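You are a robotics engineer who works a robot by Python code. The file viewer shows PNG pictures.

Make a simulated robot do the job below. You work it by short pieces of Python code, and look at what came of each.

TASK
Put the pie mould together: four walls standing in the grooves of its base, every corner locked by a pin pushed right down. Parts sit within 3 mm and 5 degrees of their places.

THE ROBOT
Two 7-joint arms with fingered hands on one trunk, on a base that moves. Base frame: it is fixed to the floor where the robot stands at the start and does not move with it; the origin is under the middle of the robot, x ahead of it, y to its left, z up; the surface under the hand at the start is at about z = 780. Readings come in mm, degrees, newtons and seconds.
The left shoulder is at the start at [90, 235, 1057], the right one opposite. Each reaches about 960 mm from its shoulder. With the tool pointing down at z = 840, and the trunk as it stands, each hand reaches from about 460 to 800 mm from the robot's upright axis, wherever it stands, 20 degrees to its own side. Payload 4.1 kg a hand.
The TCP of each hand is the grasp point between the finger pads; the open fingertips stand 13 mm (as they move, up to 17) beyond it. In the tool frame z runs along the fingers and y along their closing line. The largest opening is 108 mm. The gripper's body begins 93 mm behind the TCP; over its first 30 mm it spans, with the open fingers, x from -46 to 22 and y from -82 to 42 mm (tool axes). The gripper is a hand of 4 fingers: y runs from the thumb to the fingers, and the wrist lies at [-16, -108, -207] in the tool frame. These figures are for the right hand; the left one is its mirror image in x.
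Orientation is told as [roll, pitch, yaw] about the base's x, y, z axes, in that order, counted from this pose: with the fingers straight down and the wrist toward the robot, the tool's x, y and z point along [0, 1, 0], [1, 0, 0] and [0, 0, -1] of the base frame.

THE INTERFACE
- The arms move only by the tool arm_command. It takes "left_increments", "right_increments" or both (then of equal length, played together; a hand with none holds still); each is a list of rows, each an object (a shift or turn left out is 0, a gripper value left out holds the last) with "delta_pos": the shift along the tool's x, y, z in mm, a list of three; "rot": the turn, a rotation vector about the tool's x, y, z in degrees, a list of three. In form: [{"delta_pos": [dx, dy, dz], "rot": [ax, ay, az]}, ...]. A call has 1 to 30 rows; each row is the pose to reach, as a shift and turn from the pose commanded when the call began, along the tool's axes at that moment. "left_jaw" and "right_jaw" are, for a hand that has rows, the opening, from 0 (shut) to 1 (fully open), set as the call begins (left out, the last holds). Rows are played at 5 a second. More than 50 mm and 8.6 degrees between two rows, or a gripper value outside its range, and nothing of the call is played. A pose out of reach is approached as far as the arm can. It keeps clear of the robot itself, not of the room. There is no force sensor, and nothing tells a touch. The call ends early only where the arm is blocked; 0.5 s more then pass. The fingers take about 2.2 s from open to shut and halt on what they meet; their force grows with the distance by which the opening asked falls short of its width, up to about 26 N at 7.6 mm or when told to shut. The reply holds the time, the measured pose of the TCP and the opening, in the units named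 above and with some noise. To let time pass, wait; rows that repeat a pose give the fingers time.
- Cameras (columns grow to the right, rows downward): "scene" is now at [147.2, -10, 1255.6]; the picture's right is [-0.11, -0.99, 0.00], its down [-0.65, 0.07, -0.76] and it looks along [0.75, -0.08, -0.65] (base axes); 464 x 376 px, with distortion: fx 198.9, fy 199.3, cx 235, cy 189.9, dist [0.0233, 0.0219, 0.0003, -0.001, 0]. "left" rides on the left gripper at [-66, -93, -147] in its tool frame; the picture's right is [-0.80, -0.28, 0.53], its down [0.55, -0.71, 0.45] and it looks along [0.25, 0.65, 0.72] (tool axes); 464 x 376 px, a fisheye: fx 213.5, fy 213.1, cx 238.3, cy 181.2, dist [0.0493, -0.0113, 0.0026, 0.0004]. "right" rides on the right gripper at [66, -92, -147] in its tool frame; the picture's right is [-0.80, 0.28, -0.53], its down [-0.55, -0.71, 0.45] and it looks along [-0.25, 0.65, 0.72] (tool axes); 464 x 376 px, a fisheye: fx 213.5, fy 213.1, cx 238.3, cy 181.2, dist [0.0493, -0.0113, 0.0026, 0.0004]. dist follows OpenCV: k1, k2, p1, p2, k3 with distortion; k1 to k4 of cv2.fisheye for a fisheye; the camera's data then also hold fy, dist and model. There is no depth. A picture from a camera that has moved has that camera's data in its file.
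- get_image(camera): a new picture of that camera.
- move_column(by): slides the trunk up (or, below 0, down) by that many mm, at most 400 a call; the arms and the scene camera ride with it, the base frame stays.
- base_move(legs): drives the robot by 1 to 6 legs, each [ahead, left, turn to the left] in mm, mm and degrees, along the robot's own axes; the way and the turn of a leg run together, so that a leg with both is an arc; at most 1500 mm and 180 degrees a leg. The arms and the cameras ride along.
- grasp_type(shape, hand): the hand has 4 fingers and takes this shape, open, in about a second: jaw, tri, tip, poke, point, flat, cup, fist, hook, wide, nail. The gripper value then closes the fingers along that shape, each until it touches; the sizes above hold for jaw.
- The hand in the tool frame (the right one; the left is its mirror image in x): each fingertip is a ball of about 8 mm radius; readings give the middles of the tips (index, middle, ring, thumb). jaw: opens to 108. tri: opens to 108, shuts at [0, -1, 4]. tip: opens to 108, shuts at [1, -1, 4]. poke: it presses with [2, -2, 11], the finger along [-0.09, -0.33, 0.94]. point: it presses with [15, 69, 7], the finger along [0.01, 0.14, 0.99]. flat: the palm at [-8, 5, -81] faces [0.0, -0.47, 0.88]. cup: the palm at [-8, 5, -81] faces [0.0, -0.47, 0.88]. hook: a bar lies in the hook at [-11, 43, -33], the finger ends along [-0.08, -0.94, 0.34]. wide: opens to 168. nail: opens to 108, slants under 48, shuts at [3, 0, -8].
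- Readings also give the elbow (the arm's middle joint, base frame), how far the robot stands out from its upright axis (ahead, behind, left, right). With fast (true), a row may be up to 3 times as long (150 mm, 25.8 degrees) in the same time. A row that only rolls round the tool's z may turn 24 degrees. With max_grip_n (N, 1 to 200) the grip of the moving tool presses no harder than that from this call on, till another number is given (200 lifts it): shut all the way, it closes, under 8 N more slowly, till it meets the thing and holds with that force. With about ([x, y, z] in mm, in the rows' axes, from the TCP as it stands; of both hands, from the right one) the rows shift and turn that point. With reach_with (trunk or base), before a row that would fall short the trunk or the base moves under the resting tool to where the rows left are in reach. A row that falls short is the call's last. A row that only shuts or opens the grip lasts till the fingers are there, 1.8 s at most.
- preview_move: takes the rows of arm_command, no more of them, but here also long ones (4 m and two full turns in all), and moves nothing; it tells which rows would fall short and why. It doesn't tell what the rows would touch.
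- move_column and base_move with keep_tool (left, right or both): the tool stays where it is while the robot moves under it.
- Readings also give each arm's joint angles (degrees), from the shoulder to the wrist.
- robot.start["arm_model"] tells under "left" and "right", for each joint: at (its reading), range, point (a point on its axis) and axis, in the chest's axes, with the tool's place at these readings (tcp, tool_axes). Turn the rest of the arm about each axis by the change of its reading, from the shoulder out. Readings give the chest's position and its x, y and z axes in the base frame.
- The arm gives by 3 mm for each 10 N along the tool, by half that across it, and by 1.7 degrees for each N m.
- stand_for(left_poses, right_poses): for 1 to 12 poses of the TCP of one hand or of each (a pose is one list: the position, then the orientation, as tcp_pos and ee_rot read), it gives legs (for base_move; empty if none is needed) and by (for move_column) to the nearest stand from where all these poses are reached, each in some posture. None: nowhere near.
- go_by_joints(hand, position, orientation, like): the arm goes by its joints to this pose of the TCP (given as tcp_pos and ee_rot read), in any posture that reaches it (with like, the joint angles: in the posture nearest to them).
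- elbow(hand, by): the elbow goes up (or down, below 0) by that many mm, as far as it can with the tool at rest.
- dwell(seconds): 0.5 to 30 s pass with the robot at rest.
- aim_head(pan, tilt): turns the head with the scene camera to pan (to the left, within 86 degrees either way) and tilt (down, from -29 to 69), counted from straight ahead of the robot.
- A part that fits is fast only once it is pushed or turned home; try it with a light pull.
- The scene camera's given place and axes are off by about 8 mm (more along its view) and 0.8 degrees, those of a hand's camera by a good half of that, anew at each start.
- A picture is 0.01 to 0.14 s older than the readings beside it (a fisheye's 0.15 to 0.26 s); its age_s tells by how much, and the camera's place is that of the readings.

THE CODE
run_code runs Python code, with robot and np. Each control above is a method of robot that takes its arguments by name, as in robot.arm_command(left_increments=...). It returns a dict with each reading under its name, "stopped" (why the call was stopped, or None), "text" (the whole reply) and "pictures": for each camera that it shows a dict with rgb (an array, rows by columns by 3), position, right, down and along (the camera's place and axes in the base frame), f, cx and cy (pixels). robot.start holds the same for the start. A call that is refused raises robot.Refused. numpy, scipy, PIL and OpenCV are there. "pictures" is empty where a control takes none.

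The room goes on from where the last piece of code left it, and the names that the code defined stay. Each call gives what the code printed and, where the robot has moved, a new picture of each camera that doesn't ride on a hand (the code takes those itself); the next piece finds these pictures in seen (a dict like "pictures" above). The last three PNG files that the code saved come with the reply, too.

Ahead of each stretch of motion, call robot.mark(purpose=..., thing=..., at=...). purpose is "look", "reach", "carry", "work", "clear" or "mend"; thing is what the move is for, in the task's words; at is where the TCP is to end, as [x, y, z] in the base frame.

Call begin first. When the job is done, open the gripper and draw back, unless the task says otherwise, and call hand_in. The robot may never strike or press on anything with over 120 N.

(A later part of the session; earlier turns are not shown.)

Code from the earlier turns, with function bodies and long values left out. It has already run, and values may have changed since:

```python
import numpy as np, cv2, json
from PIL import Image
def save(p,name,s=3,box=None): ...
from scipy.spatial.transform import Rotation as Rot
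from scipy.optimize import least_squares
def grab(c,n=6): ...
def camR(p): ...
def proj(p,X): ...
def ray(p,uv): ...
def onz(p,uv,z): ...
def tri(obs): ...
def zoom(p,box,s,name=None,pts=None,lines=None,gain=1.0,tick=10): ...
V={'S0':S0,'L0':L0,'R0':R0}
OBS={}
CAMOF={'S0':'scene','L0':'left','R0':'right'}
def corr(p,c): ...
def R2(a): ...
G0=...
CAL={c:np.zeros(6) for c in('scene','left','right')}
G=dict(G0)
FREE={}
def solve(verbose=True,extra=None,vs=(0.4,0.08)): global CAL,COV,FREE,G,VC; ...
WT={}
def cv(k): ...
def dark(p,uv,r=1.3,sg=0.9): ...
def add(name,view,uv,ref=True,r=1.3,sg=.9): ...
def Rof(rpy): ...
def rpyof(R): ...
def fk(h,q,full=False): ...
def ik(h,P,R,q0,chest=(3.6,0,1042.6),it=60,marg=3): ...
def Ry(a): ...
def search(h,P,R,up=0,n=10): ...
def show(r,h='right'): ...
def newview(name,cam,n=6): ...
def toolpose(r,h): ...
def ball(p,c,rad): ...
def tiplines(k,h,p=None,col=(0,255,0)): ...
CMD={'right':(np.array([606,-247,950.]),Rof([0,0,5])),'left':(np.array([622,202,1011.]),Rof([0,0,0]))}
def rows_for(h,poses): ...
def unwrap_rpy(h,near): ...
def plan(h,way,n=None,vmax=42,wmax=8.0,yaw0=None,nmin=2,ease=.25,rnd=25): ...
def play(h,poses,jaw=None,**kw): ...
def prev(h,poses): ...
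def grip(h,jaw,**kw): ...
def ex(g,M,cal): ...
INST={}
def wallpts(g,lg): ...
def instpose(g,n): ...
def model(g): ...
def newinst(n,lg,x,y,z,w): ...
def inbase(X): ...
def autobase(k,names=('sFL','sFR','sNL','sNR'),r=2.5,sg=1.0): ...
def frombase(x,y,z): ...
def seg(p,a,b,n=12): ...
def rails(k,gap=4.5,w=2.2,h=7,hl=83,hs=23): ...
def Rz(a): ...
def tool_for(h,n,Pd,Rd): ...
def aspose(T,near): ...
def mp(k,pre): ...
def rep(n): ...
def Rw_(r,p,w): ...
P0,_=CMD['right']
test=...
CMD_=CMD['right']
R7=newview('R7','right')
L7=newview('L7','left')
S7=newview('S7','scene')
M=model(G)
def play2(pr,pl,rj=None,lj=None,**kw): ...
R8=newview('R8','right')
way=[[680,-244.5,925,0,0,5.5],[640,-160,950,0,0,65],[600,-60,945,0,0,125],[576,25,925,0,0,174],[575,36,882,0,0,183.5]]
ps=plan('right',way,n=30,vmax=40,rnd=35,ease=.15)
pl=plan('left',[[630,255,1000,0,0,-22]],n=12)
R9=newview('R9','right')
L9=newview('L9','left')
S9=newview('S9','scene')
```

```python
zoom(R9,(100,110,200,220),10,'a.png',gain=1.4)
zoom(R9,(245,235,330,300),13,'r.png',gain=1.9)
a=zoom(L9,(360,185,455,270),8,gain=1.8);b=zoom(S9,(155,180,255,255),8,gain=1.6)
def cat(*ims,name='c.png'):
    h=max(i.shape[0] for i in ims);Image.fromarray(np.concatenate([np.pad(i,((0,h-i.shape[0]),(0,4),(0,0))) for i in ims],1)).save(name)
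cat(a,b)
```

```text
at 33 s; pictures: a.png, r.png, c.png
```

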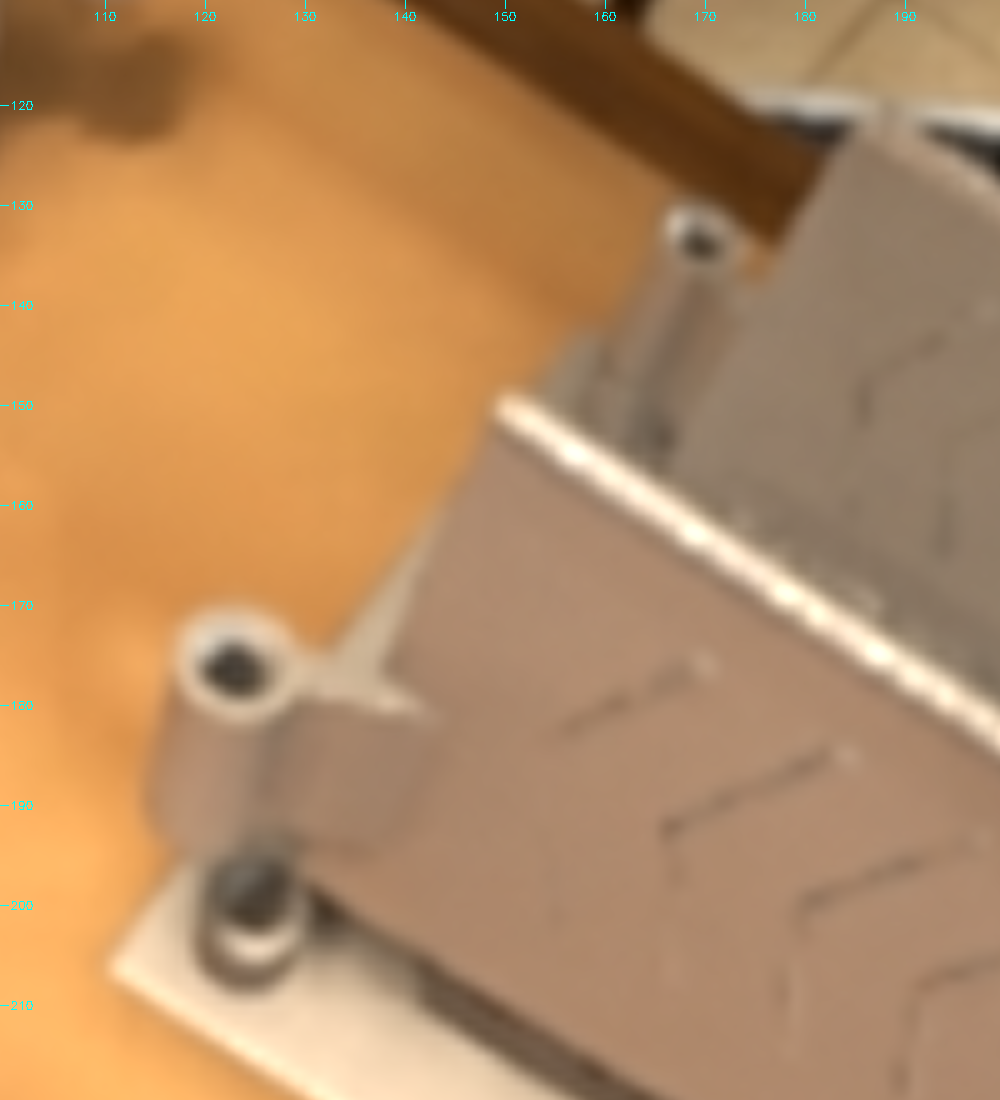

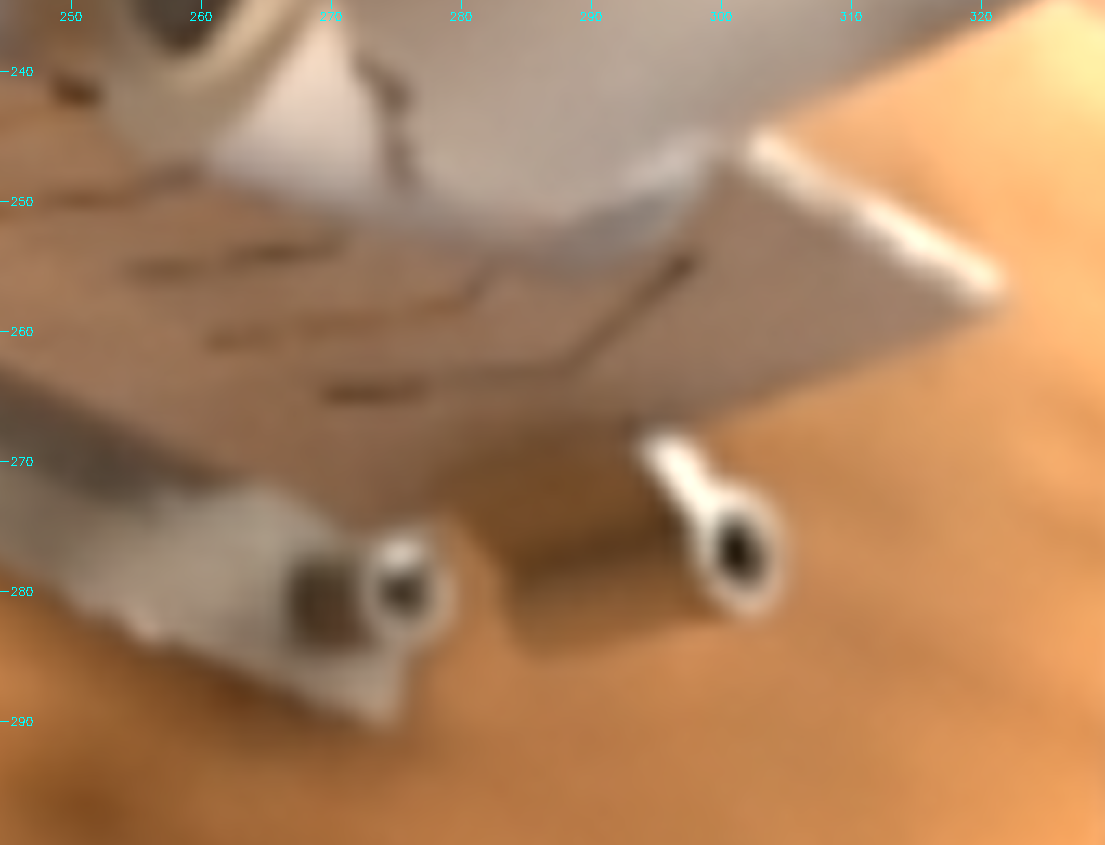

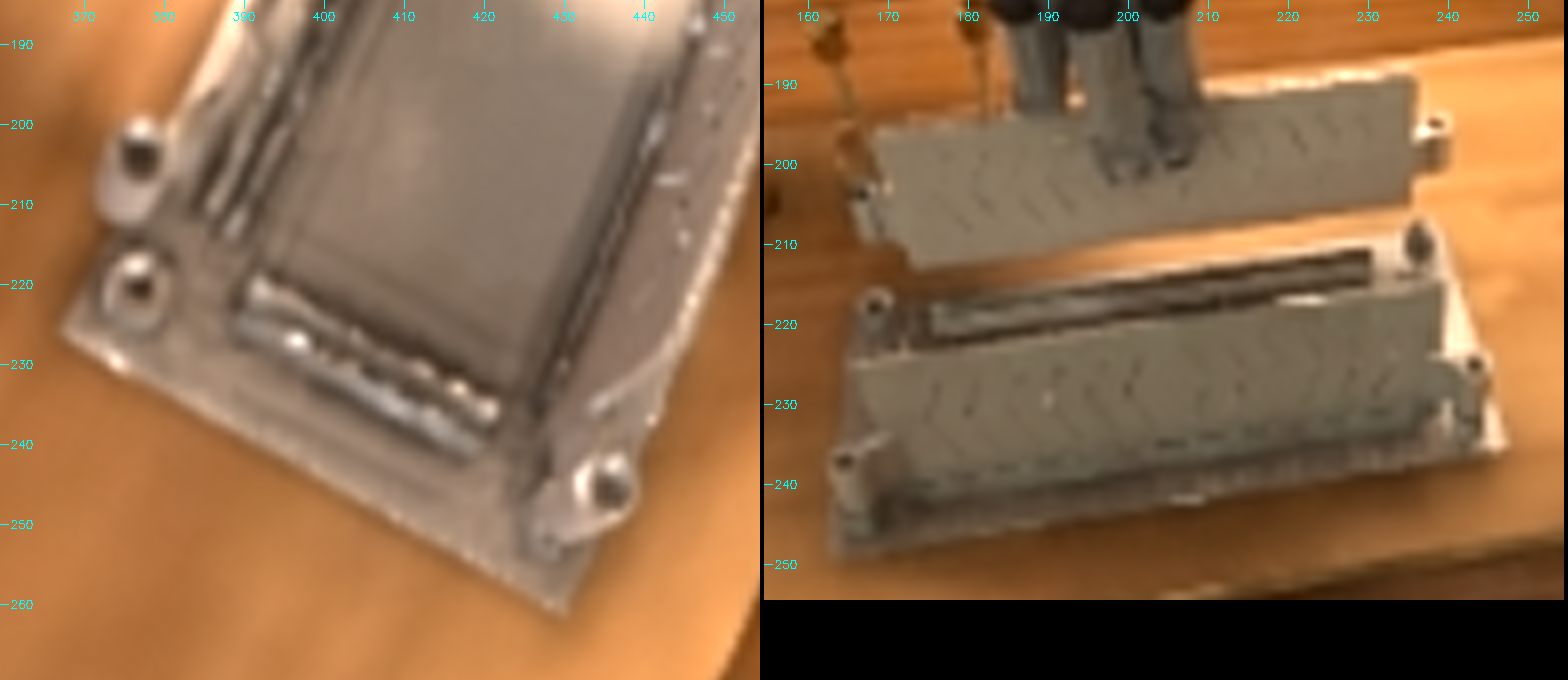

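```python
newinst('W4',True,576,36,826,185);newinst('N',True,501.1,28.5,799,5)
def addall(k,d,ref=False,**kw):
    for n,uv in d.items(): add(n,k,uv,ref,**kw)
addall('R9',{'W4.kL':(123.2,175.9),'W4.kR':(301.4,277),'W4.tL':(149.7,149.8),'W4.tR':(321.8,256.8),'W4.boL':(129.5,197.5),'W4.boR':(271.8,275.8),'sFR':(125,199.3),'sFL':(275.5,279.9),'pFR':(110.2,206.4),'pFL':(274.8,290.6),'N.kR':(169.5,133.5),'N.tR':(186.7,120.3)})
addall('L9',{'W4.kR':(377,203.4),'sFL':(376.7,220.5),'pFL':(367,225.8),'pNL':(430.5,261.6),'N.kL':(435.6,245.4),'h1':(297.2,252),'h3':(333.3,197.6),'h4':(347.6,171.8),'p1':(284.6,244.2),'p2':(303.5,212),'p3':(325,181.8),'p4':(343.5,148.6)})
addall('S9',{'W4.tR':(168.5,195.2),'W4.tL':(236.2,188.6),'W4.biR':(173.3,213.3),'W4.biL':(235.4,205),'N.tL':(165.8,224.5),'N.tR':(239.4,214),'pNR':(247.7,235.6)})
addall('S9',{'W4.kR':(166.7,203.4),'W4.kL':(238.4,195),'N.kL':(164.5,237),'N.kR':(243.3,225.2),'sFL':(168.4,217.5)},True,r=.8,sg=.7)
addall('L7',{'N.kL':(389.2,320.3),'N.biL':(390,307.2)});autobase('L7',('sFL','sFR'))
for n in('h1','h2','h3','h4'): add(n,'L7',OBS[n]['L0'],0)
addall('R7',{'AL':(127.8,170.5),'AR':(301.7,274.4),'sFR':(20.4,184.7)},True,sg=1.3);addall('R7',{'AtL':(149.8,147.6),'pFR':(38.8,188.7)})
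import time;t0=time.time()
solve(extra=ex,vs=(.7,.12));rep('W4');rep('N');print(time.time()-t0)
```

```text
cost 93.62581764704531
bx 538.0(0.5), by 34.8(0.5), byaw 5.2(0.1), sa 104.6(0.2), sb 44.9(0.1), zs 809.9(2.5), zp 798.0(2.5), pa 116.1(0.3), pb 55.8(0.2), hx 645.1(0.7), hy 180.0(0.7), hyaw 5.0(0.2), hd 49.9(0.2), zh 827.3(2.5), e 7.5(0.2), ztop 870.7(2.5), zkl 832.7(2.5), zks 864.2(2.5), Ax 682.4(1.0), Ay -241.7(0.7), Ayaw 5.3(0.2), Bx 612.9(0.9), By -248.0(0.7), Byaw 5.0(0.2), Cx 533.7(2.0), Cy -195.7(0.6), Cyaw 5.1(0.2), Dx 544.9(2.3), Dy -314.7(0.8), Dyaw 5.2(0.2), ll 93.9(0.3), ls 34.0(0.2), Alean -2.4(0.8), Blean -3.1(0.7), Clean -0.0(1.6), Dlean -0.5(1.8), H 74.4(0.6), W1_x 499.2(0.7), W1_y 32.0(0.6), W1_z 825.3(2.6), W1_r 1.9(0.2), W1_p 2.1(0.5), W1_w 8.2(0.2), W2_x 499.9(0.7), W2_y 30.4(0.6), W2_z 810.4(2.6), W2_r -1.3(0.3), W2_p 2.1(0.6), W2_w 4.1(0.2), W3_x 500.4(0.8), W3_y 30.4(0.6), W3_z 799.0(2.6), W3_r -0.2(0.3), W3_p 2.4(0.7), W3_w 5.0(0.2), W4_x 584.2(0.7), W4_y 33.1(0.5), W4_z 825.3(2.6), W4_r 0.3(0.2), W4_p 6.4(0.6), W4_w 184.9(0.2), N_x 501.2(1.0), N_y 30.8(0.6), N_z 799.6(2.6), N_r -0.1(0.3), N_p -1.7(1.0), N_w 5.4(0.2)
scene [-0.01 -6.19  1.64 -0.    0.31 -0.55] [1.82 2.78 2.11 0.24 0.18 0.15]
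left [-2.43  1.66 12.44 -0.23  0.18  0.1 ] [1.5  1.43 2.23 0.19 0.19 0.14]
right [-1.83  1.4  -4.55  0.09 -0.19 -0.03] [1.4  1.2  1.83 0.12 0.12 0.1 ]
p1 [636.7 252.5 888.3]; p2 [644.5 205.2 888.2]; p3 [645.6 156.7 888.2]; p4 [651.7 102.3 888.7]; 
L0 [-0.2   0.35  0.28 -0.09 -0.05 -0.02] {}
L4 [-0.1  -0.06  0.11  0.03  0.02  0.03] {}
L5 [ 0.15 -0.05  0.25  0.05  0.02  0.02] {'W2.biL': [-0.0, -0.9]}
L6 [ 0.08 -0.08 -0.05  0.02  0.01  0.01] {}
L7 [ 0.18 -0.12 -0.18  0.03  0.05  0.01] {}
L9 [-0.29  0.1  -0.19 -0.08 -0.02 -0.03] {'h1': [-0.7, 0.3], 'h3': [-0.7, 0.4], 'pNL': [-0.1, -0.7]}
R0 [ 0.49  0.26 -0.45 -0.07  0.04  0.03] {'pNL': [-1.1, -0.5]}
R1 [-0.96 -0.12  1.65  0.01  0.02  0.02] {'AtL': [-0.2, -0.6]}
R2 [ 0.4  -0.27 -0.66  0.   -0.   -0.01] {'h4': [-0.6, 0.8], 'AtL': [0.7, -0.4], 'pFR': [-0.2, -0.6]}
R4 [-0.68 -0.62 -0.29  0.06 -0.07 -0.03] {'W1.boR': [0.6, -0.0]}
R5 [ 1.    0.79  0.14 -0.03  0.07 -0.03] {'pNL': [-0.5, 0.6], 'p4': [0.8, -0.2], 'W2.boL': [-0.4, 0.9]}
R6 [-0.16 -0.23  0.1   0.02 -0.01  0.07] {'pFL': [-0.4, 0.6], 'pNL': [0.3, -0.7], 'W3.tL': [-0.2, 0.6], 'W3.boR': [-0.3, 0.9]}
R7 [ 0.34  0.08 -0.76 -0.01 -0.   -0.04] {'AtL': [0.1, 0.9]}
R9 [-0.62  0.25  0.6   0.03 -0.08 -0.03] {'pFL': [-0.6, 0.0], 'pFR': [0.0, -0.6], 'W4.boR': [1.4, 0.4]}
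S0 [ 0.07 -0.1  -0.21 -0.04  0.02 -0.03] {'CtL': [0.7, 0.1], 'p1': [0.0, -0.6]}
S4 [-0.01 -0.08  0.    0.02  0.    0.  ] {}
S9 [-0.06  0.02  0.23  0.03 -0.    0.  ] {'W4.tR': [-0.7, 1.5], 'N.tL': [0.2, 0.6]}
W4 rpw [np.float64(0.3), np.float64(6.4), np.float64(184.9)] byaw 5.2 centre [45.91 -5.85 27.22]
   kL [  48.82 -110.26   64.91]
   kR [49.87 98.95 63.7 ]
   bottom L [ 45.44 -99.72  27.77]
   bottom R [46.38 88.01 26.68]
N rpw [np.float64(-0.1), np.float64(-1.7), np.float64(5.4)] byaw 5.2 centre [-37.04  -0.64   1.59]
   kL [-46.02 104.03  37.54]
   kR [ -45.27 -105.18   38.09]
   bottom L [-37.38  93.23   1.34]
   bottom R [-36.7  -94.5    1.83]
26.557531118392944
at 33 s; pictures: none, as the robot has not moved
```

```python
c=G['sb']-G['e']
w1=aspose(tool_for('right','W4',frombase(c,0,13.5),Rw_(0,1.2,G['byaw']+180)),185)
w2=w1.copy();w2[2]-=13.5;print(w1)
r=prev('right',plan('right',[w1,w2],n=8))
if r['text'].startswith('every row'):
    r=play('right',plan('right',[w1],n=5))
    R10=newview('R10','right');L10=newview('L10','left');S10=newview('S10','scene')
    newinst('W5',True,*frombase(c,0,13.5),G['byaw']+180)
    zoom(R10,(100,110,200,220),10,'a.png',gain=1.4,pts=mp('R10','W5'))
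    zoom(R10,(245,235,330,300),13,'r.png',gain=1.9,pts=mp('R10','W5'))
    a=zoom(L10,(360,185,455,270),8,gain=1.8,pts=mp('L10','W5'));b=zoom(S10,(155,180,255,255),8,gain=1.6,pts=mp('S10','W5'));cat(a,b)
```

```text
[571.08  41.15 868.87  -0.2   -5.2  183.78]
every row is in reach
right fingertips at the last pose, as now bent (base frame): [[567.0, 32.0, 852.0], [566.0, 52.0, 852.0], [581.0, 69.0, 926.0], [580.0, 41.0, 853.0]]
t 34.7 stopped None | right [572.5, 41.6, 869.6] [-0.1, -5.0, -176.1] w 0.0 tips [[8.2, 3.0, 4.0], [-8.7, 2.6, 4.0], [-26.7, -5.2, -71.6], [0.8, -8.4, 2.3]] q [95.3, 18.3, -74.8, 63.6, 133.7, -109.6, -112.8] elb [471.4, -199.8, 1104.5] chest [5.1, 3.1, 1044.9]
   err [1.4 0.5 0.7] [-0.09 -0.21  0.13]
at 35 s; pictures: scene, a.png, r.png, c.png
```

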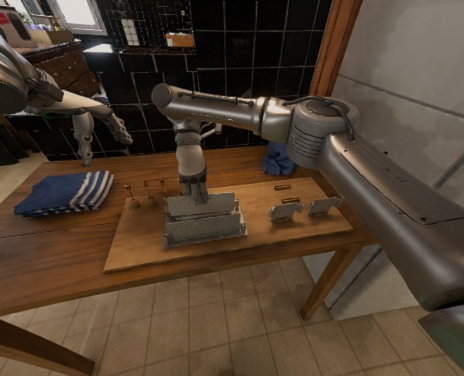

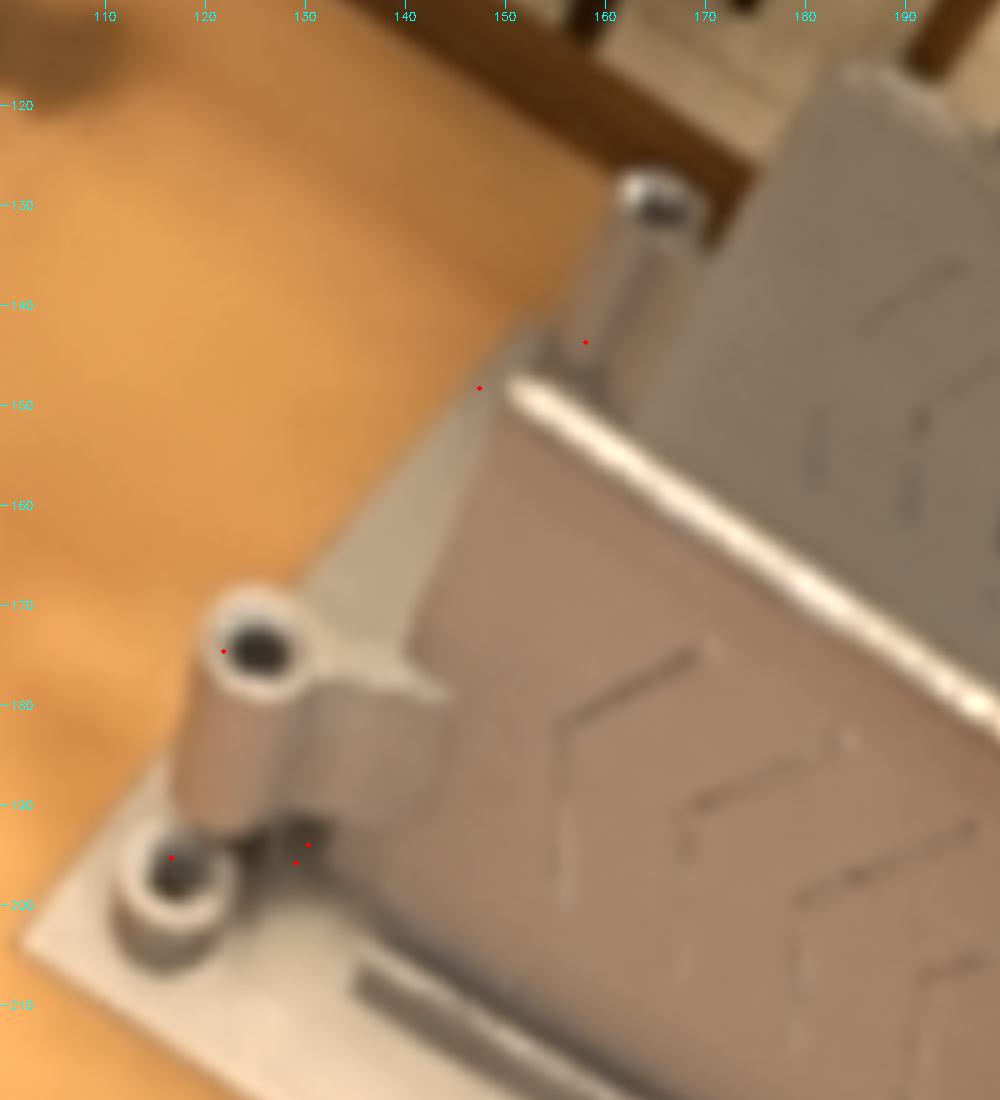

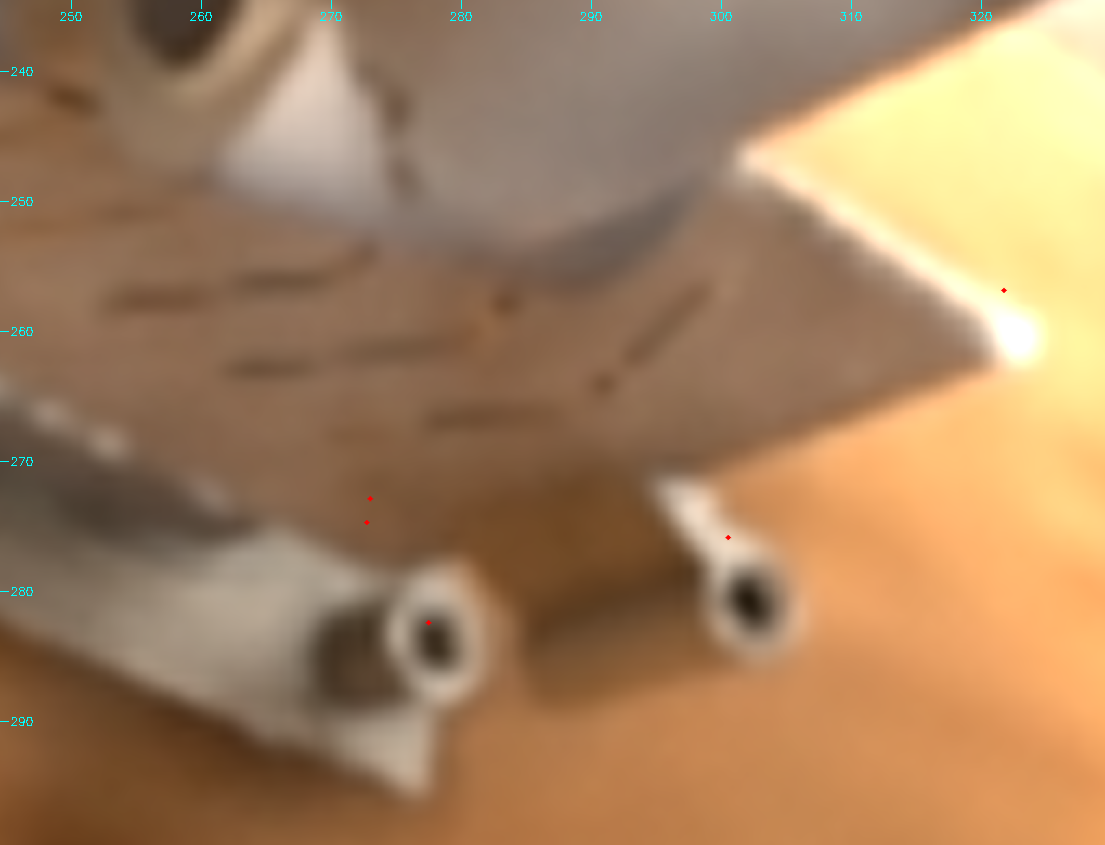

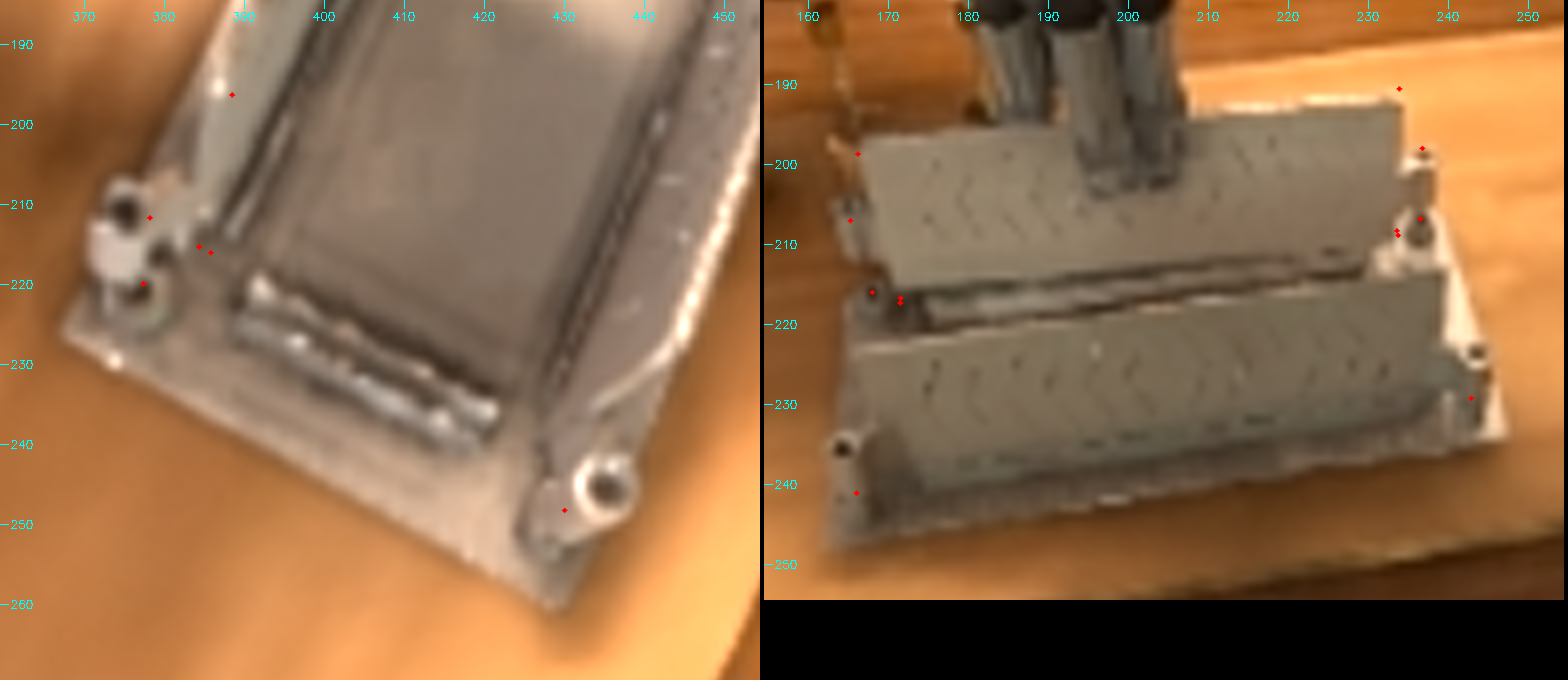

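```python
def local(insts,views,vs=(.8,.15),prior=None,free=()):
    keys=[n+'_'+k for n in insts for k in 'xyzrpw']
    for n in free:
        if n not in FREE: FREE[n]=tri([(cv(k),uv) for k,uv in OBS[n].items()])[0]
    x0=np.r_[[G[k] for k in keys],np.zeros(6*len(views)),np.concatenate([FREE[n] for n in free]) if free else []]
    Mb=model(G);Mb.update(FREE)
    def res(x,rp=False):
        g=dict(G);g.update(zip(keys,x));M=dict(Mb)
        for n in insts:
            P_,R_=instpose(g,n)
            for k,v in wallpts(g,INST[n]).items(): M[n+'.'+k]=P_+R_@v
        i=len(keys);vc={k:x[i+6*j:i+6*j+6] for j,k in enumerate(views)};i+=6*len(views)
        for j,n in enumerate(free): M[n]=x[i+3*j:i+3*j+3]
        r=[];out={}
        for k in views:
            p=corr(V[k],CAL[CAMOF[k]]+vc[k]);ns=[n for n in OBS if k in OBS[n] and n in M]
            e=proj(p,[M[n] for n in ns])-np.array([OBS[n][k] for n in ns])
            w=np.array([WT.get(n,.25 if n[0]=='s' else .6) for n in ns])
            r+=[(e/w[:,None]).ravel(),vc[k]/np.array([vs[0]]*3+[vs[1]]*3)];out[k]={n:v for n,v in zip(ns,e.round(1).tolist()) if max(map(abs,v))>=.6}
        r.append(np.array([(g[k]-G0[k])/30 for k in keys]))
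        if prior:r.append(np.array(prior(g,M)))
        return (g,vc,out,M) if rp else np.concatenate(r)
    s=least_squares(res,x0,loss='soft_l1',f_scale=2,x_scale='jac');g,vc,out,M=res(s.x,True)
    G.update(g);VC.update(vc);sd=np.sqrt(np.diag(np.linalg.inv(s.jac.T@s.jac)))
    for n in free:FREE[n]=M[n]
    for k in views:print(k,vc[k],out[k])
    for j,n in enumerate(insts):rep(n);print('   sd',sd[6*j:6*j+6])
    for j,n in enumerate(free):print(n,FREE[n],'base',inbase(FREE[n]),'sd',sd[len(keys)+6*len(views)+3*j:][:3])
addall('R10',{'W5.kL':(125.1,174.1),'W5.kR':(302.3,280.8),'W5.tL':(150.9,148),'W5.tR':(323,260.8),'sFR':(117,196.6),'sFL':(278,283.7),'pFR':(101.2,203.7),'pFL':(277.1,296.1),'N.kR':(165.3,130.1),'N.tR':(183.6,115.8)})
addall('L10',{'W5.kR':(375,210.7),'sFL':(376.7,220.5),'pFL':(367,225.8),'pNL':(430.5,261.6),'N.kL':(435.3,245.4)})
for n in('h1','h3','h4','p1','p4'): add(n,'L10',OBS[n]['L9'],0)
addall('S10',{'W5.tR':(165.6,196.8),'W5.tL':(234.2,192),'W5.biL':(233.2,209.6),'N.tL':(165.5,223),'N.tR':(239.4,212.8),'pNR':(247.6,234.4)})
addall('S10',{'W5.kL':(237,198.8),'N.kL':(164.2,235.3),'N.kR':(243.6,223.4)},True,r=.8,sg=.7)
local(['W5'],['R10','L10','S10'])
```

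```text
R10 [-0.34 -0.85  0.22  0.16 -0.08 -0.05] {'N.tR': [-0.2, -1.2], 'W5.tR': [0.7, 0.1]}
L10 [ 0.   -0.41 -0.27 -0.03  0.03 -0.11] {'h1': [-0.6, 0.1], 'h3': [-0.7, 0.3], 'pNL': [-0.2, -0.7]}
S10 [-0.08 -0.03  0.2   0.01 -0.01 -0.02] {'W5.tR': [0.5, 0.8]}
W5 rpw [np.float64(-0.6), np.float64(1.1), np.float64(183.0)] byaw 5.2 centre [38.58  1.2  13.92]
   kL [  41.42 -103.97   49.42]
   kR [ 49.34 105.08  51.63]
   bottom L [ 35.03 -92.59  12.93]
   bottom R [42.13 94.99 14.91]
   sd [0.65 0.25 0.46 0.24 0.83 0.17]
at 35 s; pictures: none, as the robot has not moved
```

```python
w1=aspose(tool_for('right','W5',frombase(c,0,12),Rw_(0,1.0,G['byaw']+180)),185);print(w1)
r=play('right',plan('right',[w1],n=2))
R11=newview('R11','right');L11=newview('L11','left');S11=newview('S11','scene')
newinst('W6',True,*frombase(c,0,12),G['byaw']+180)
zoom(R11,(95,110,200,220),10,'a.png',gain=1.4,pts=mp('R11','W6'))
zoom(R11,(245,235,330,300),13,'r.png',gain=1.9,pts=mp('R11','W6'))
a=zoom(L11,(360,185,455,270),8,gain=1.8,pts=mp('L11','W6'));b=zoom(S11,(155,180,255,255),8,gain=1.6,pts=mp('S11','W6'));cat(a,b)
```

```text
[569.96  40.25 866.95   0.4   -5.35 185.9 ]
t 35.6 stopped None | right [570.3, 40.0, 867.2] [0.4, -5.4, -174.0] w 0.0 tips [[8.2, 3.0, 4.0], [-10.0, 3.7, 4.1], [-26.7, -5.2, -71.6], [0.8, -8.4, 2.3]] q [95.2, 17.4, -74.9, 63.2, 133.1, -111.1, -114.1] elb [473.1, -191.6, 1100.4] chest [5.2, 2.9, 1044.9]
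   err [ 0.3 -0.3  0.3] [-0.    0.05  0.1 ]
at 36 s; pictures: scene, a.png, r.png, c.png
```

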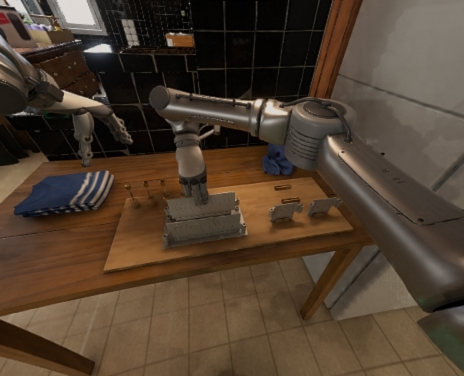

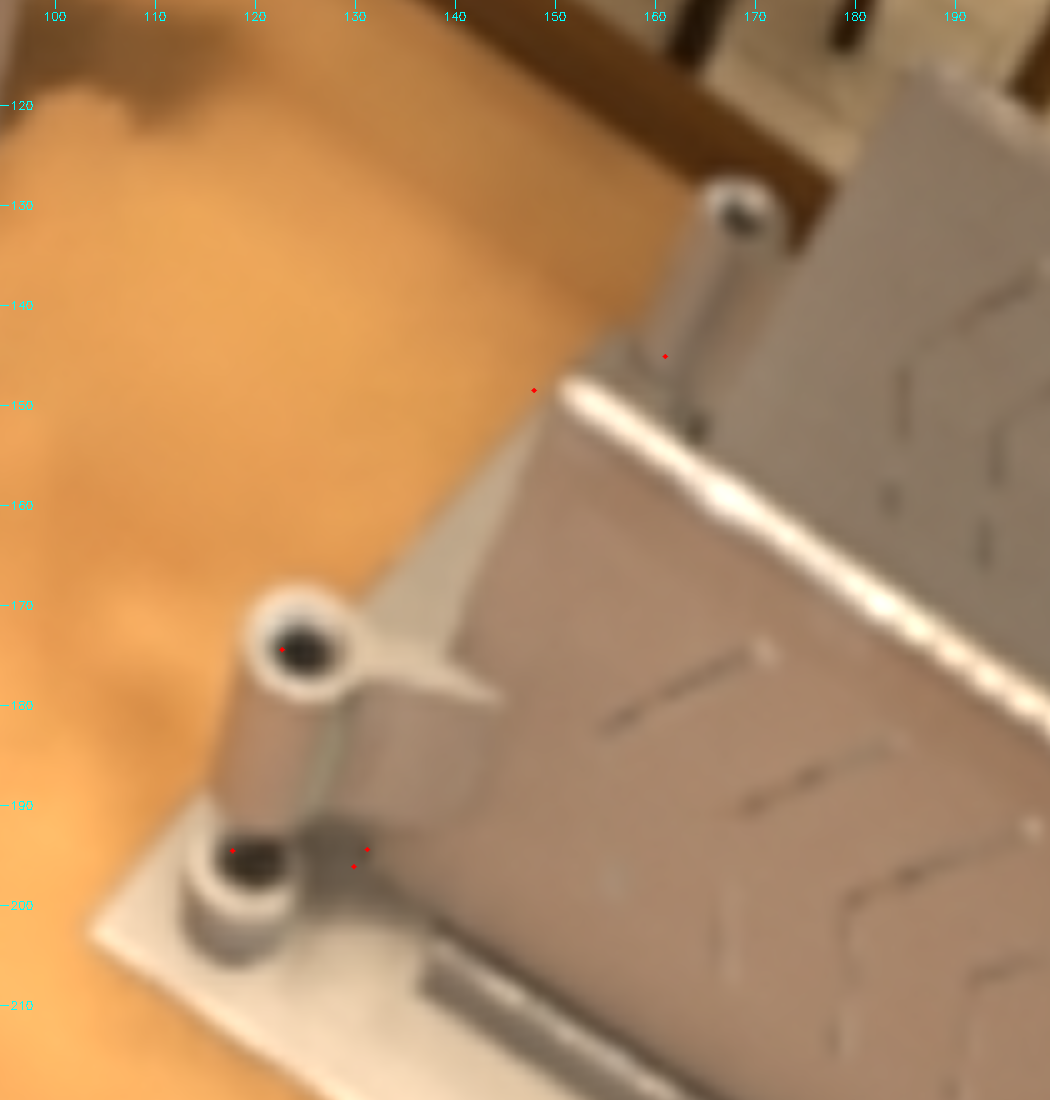

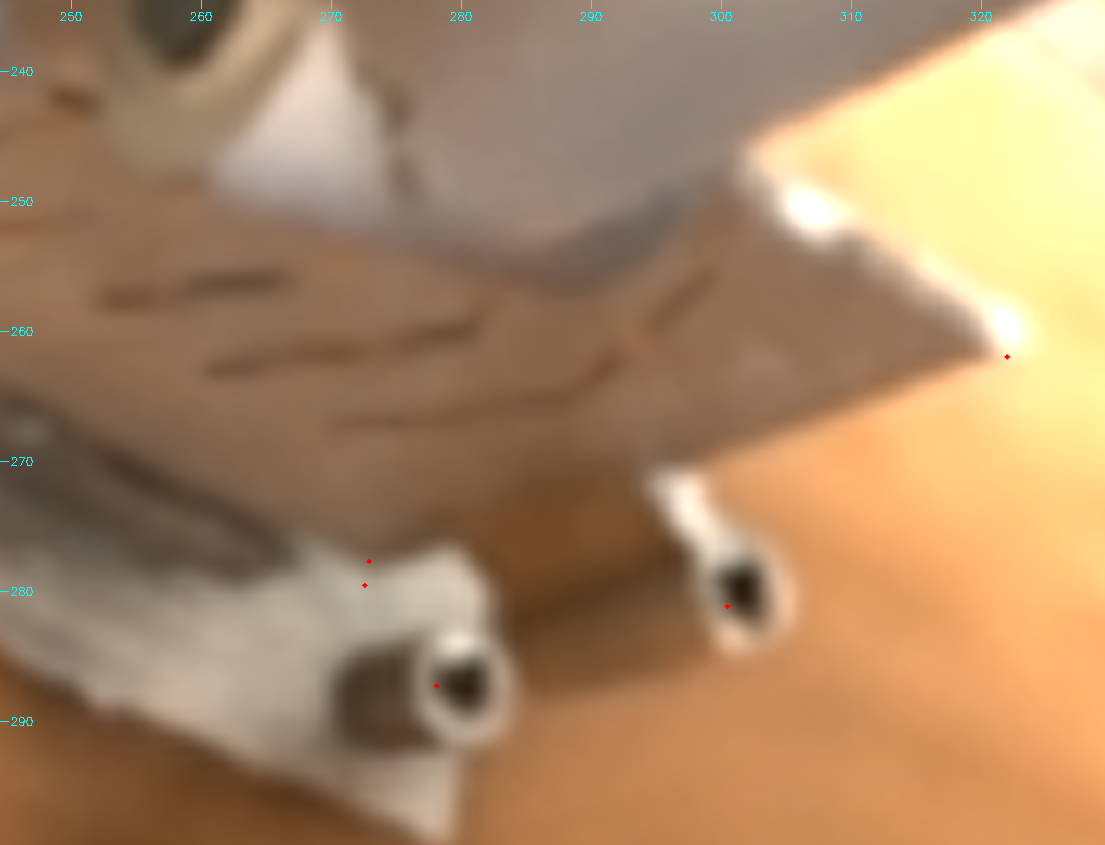

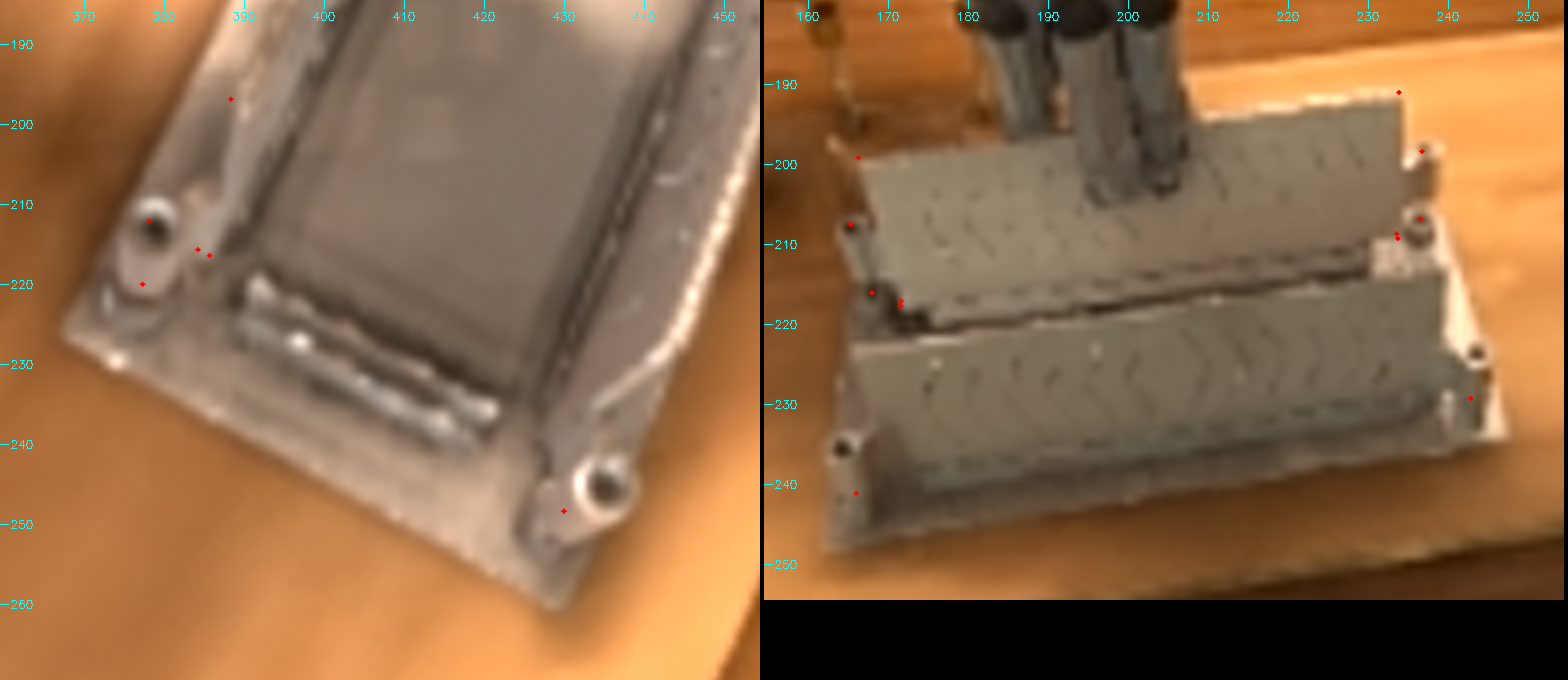

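```python
addall('R11',{'W6.kL':(124.7,174.1),'W6.kR':(301.7,280.1),'W6.tL':(151,148.3),'W6.tR':(322.8,260.6),'W6.boR':(273,278),'sFR':(119,195.4),'sFL':(280.2,287.3),'pFR':(102.9,202.9),'pFL':(279,299.8),'N.kR':(168.4,131.1)})
addall('L11',{'W6.kR':(378.9,212.8),'pFL':(367,225.8),'pNL':(430.5,261.6),'N.kL':(435.3,245.4)})
for n in('h1','h3','h4','p1','p4','sFL'): add(n,'L11',OBS[n]['L9'],0)
addall('S11',{'W6.tR':(166,199.2),'W6.tL':(234.2,191.6),'W6.biL':(233.4,209.4),'N.tL':(165.5,223),'N.tR':(239.4,212.8),'pNR':(247.6,234.4)})
addall('S11',{'W6.kL':(237,198.6),'W6.kR':(165.5,207.9),'N.kL':(164.2,235.3),'N.kR':(243.6,223.4)},True,r=.8,sg=.7)
local(['W6'],['R11','L11','S11'])
```

```text
R11 [-1.15 -0.22  0.29  0.01 -0.09  0.31] {'pFR': [-0.1, -0.7], 'W6.tL': [-0.8, -0.2], 'W6.boR': [0.8, 0.7]}
L11 [-0.12 -0.32 -0.37 -0.03  0.02 -0.1 ] {'h1': [-0.7, 0.1], 'h3': [-0.7, 0.3], 'pNL': [-0.2, -0.8]}
S11 [-0.08 -0.04  0.13  0.02 -0.   -0.04] {'W6.tR': [0.5, 0.7], 'W6.biL': [0.6, 0.5]}
W6 rpw [np.float64(0.1), np.float64(0.1), np.float64(185.0)] byaw 5.2 centre [35.76 -0.41 11.2 ]
   kL [  42.95 -104.97   47.89]
   kR [ 43.5  104.24  47.49]
   bottom L [ 35.52 -94.28  11.38]
   bottom R [36.01 93.45 11.02]
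   sd [0.58 0.25 0.46 0.24 0.72 0.17]
at 36 s; pictures: none, as the robot has not moved
```

```python
w1=aspose(tool_for('right','W6',frombase(c,0,10.3),Rw_(0,0.3,G['byaw']+180)),185);w2=w1.copy();w2[2]-=10
ps=[(w[:3],Rof(w[3:])) for w in(w1,w1*.8+w2*.2,w1*.5+w2*.5,w1*.2+w2*.8,w2)]
r=play('right',ps)
R12=newview('R12','right');L12=newview('L12','left');S12=newview('S12','scene')
newinst('W7',True,*frombase(c,0,1.5),G['byaw']+180)
zoom(R12,(95,110,200,220),10,'a.png',gain=1.4,pts=mp('R12','W7'))
zoom(R12,(245,235,330,310),13,'r.png',gain=1.9,pts=mp('R12','W7'))
a=zoom(L12,(360,185,455,270),8,gain=1.8,pts=mp('L12','W7'));b=zoom(S12,(155,180,255,255),8,gain=1.6,pts=mp('S12','W7'));cat(a,b)
```

```text
t 37.1 stopped None | right [571.0, 40.1, 856.3] [0.4, -5.4, -174.1] w 0.0 tips [[8.8, 3.1, 4.4], [-8.1, 2.5, 2.3], [-26.7, -5.2, -71.6], [0.8, -8.4, 2.3]] q [94.3, 17.0, -75.0, 62.8, 132.2, -110.9, -114.6] elb [473.4, -186.5, 1094.1] chest [5.1, 3.0, 1044.9]
   err [-0.3 -0.6  0.3] [-0.13  0.2  -0.15]
at 37 s; pictures: scene, a.png, r.png, c.png
```

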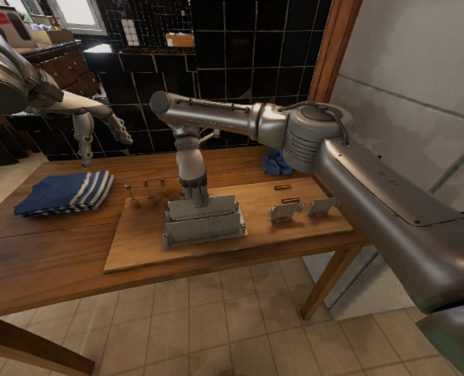

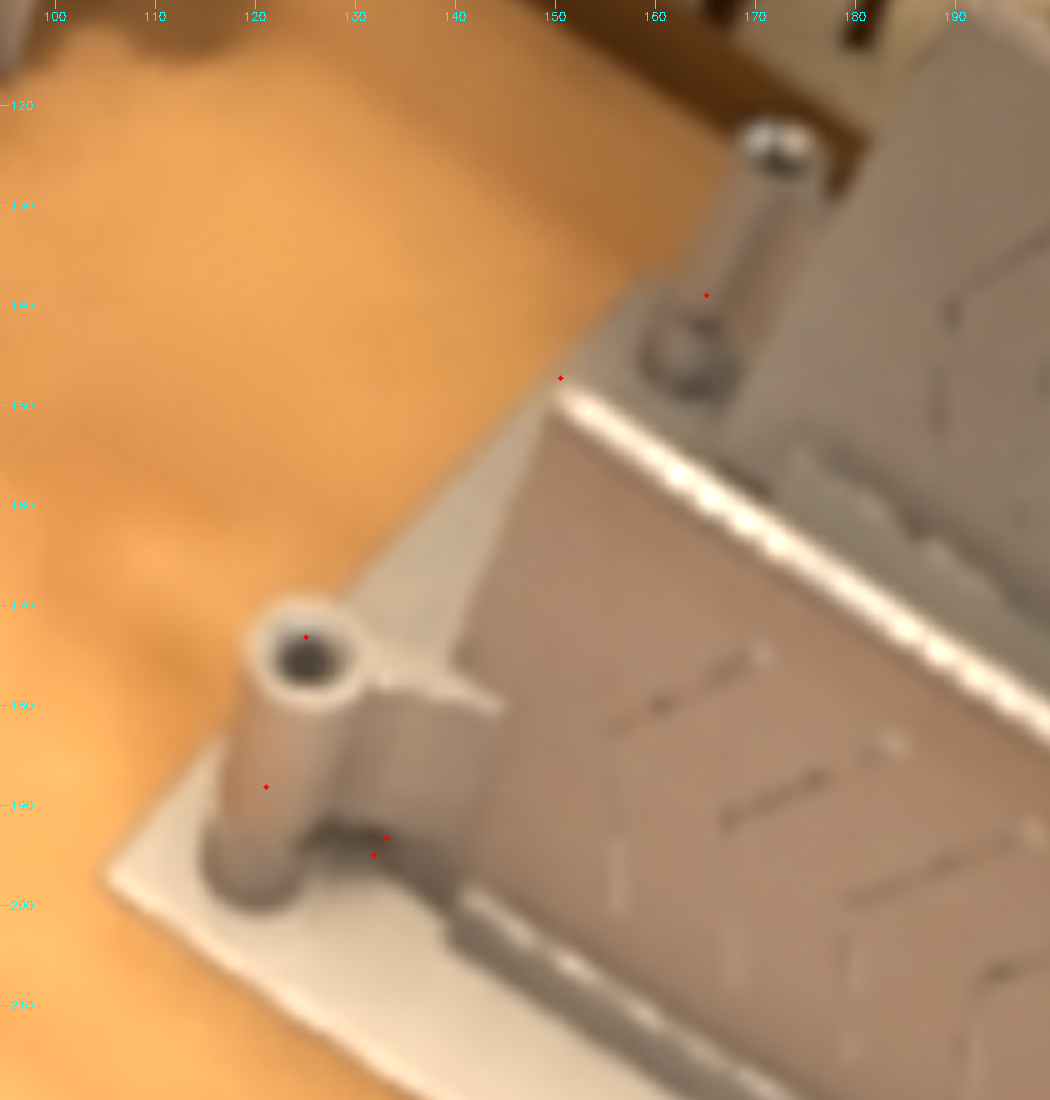

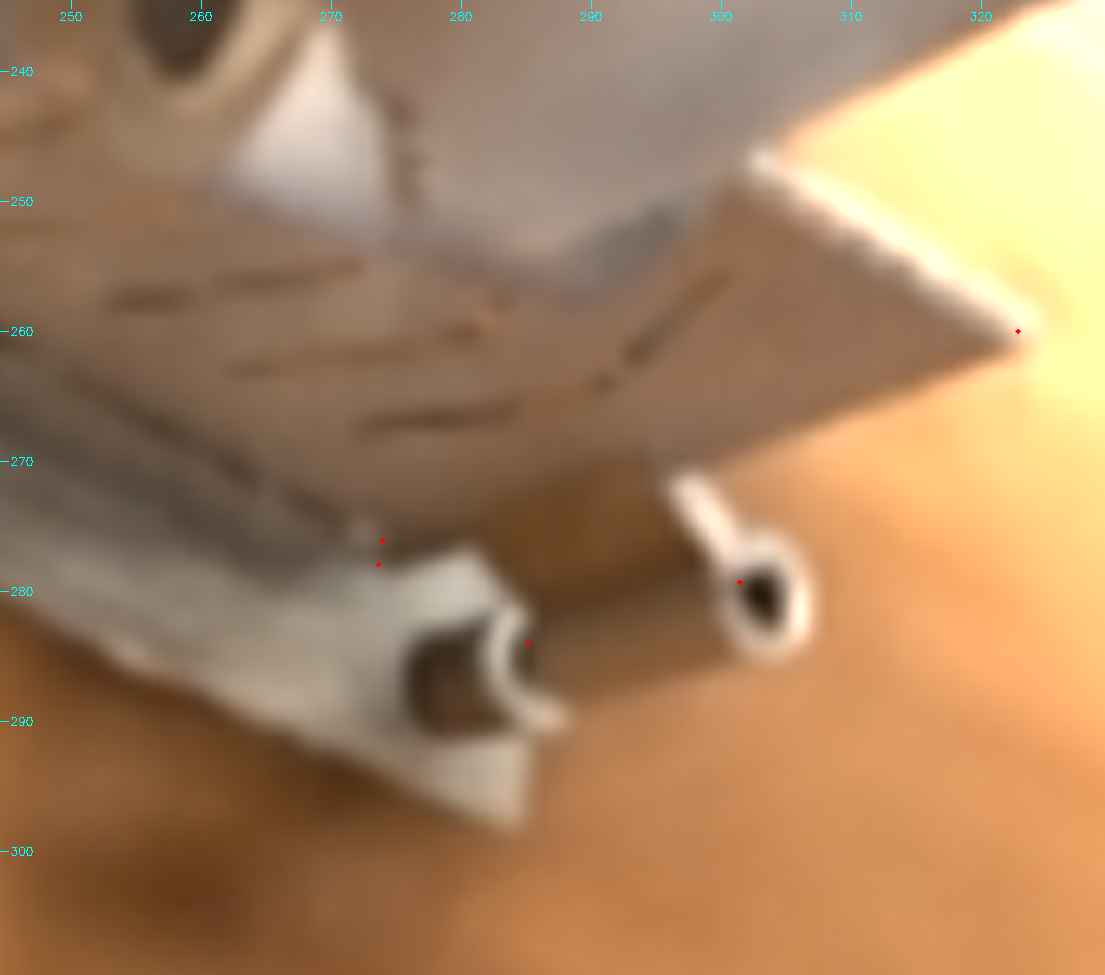

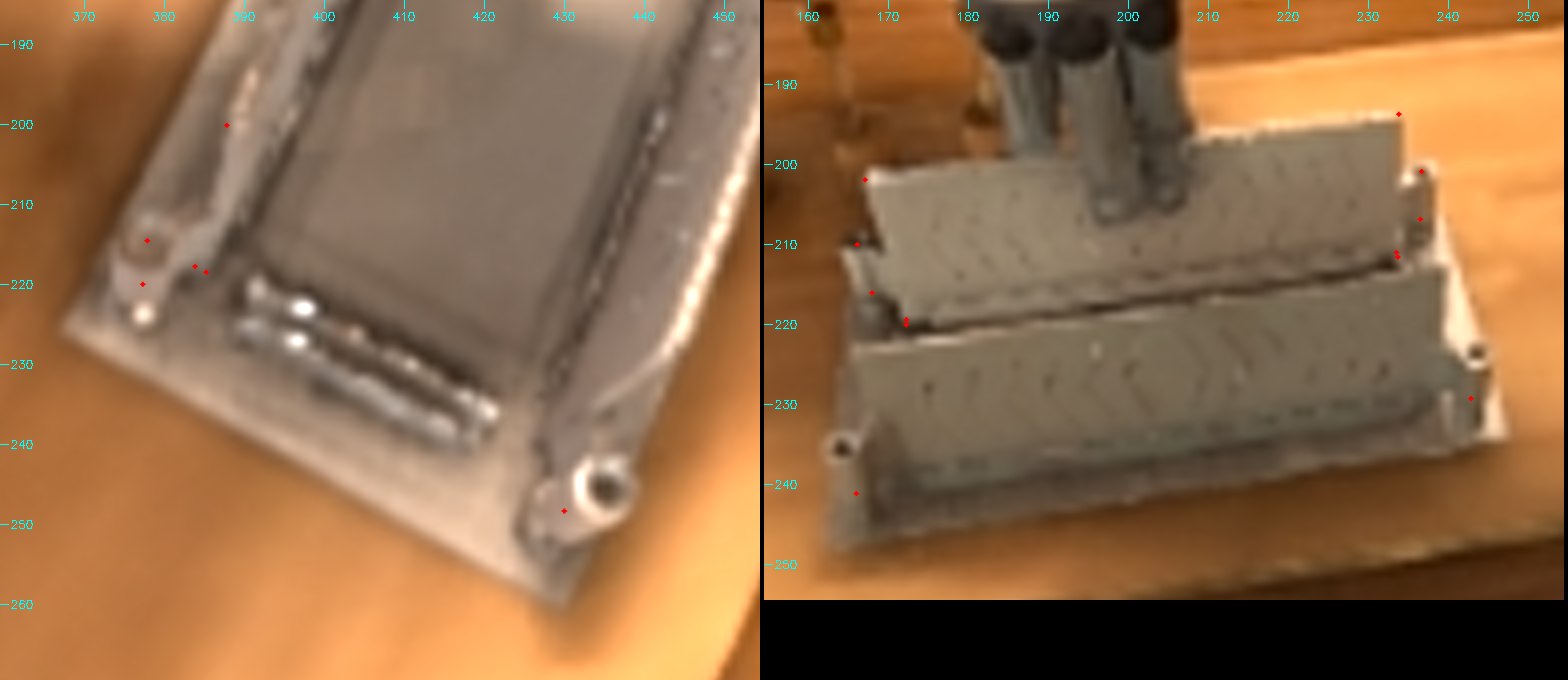

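```python
addall('R12',{'W7.kL':(125.1,174.9),'W7.kR':(303.4,280.6),'W7.tL':(150.4,148.8),'W7.tR':(324.2,260.2),'W7.boR':(274.6,278.4),'sFL':(286,285.3),'pFR':(104.3,197.3),'pFL':(284.7,298.6),'N.kR':(172.5,124.8)})
addall('L12',{'W7.kR':(378.2,214.6),'pFL':(367,225.8),'pNL':(430.5,261.6),'N.kL':(435.3,245.4)})
for n in('h1','h3','h4','p1','p4','sFL'): add(n,'L12',OBS[n]['L9'],0)
addall('S12',{'W7.tR':(167.3,201.3),'W7.tL':(234.2,193.8),'N.tL':(165.5,223),'N.tR':(239.4,212.8),'pNR':(247.6,234.4)})
addall('S12',{'W7.kL':(236.7,201),'W7.kR':(166,210),'N.kL':(164.2,235.3),'N.kR':(243.6,223.4)},True,r=.8,sg=.7)
local(['W7'],['R12','L12','S12'])
```

```text
R12 [-0.39 -0.93  0.89  0.12 -0.06  0.09] {'W7.boR': [0.7, 0.6]}
L12 [-0.16 -0.38 -0.33 -0.03  0.02 -0.1 ] {'h1': [-0.6, 0.2], 'h3': [-0.7, 0.3], 'pNL': [-0.2, -0.7]}
S12 [-0.1   0.01  0.24  0.01  0.01 -0.02] {'W7.kR': [0.6, 0.1]}
W7 rpw [np.float64(-0.6), np.float64(0.0), np.float64(185.1)] byaw 5.2 centre [36.99  0.25  1.87]
   kL [  44.39 -104.77   37.16]
   kR [ 44.63 104.43  39.52]
   bottom L [ 36.88 -93.61   0.81]
   bottom R [37.1  94.11  2.93]
   sd [0.59 0.27 0.46 0.23 0.71 0.18]
at 37 s; pictures: none, as the robot has not moved
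```

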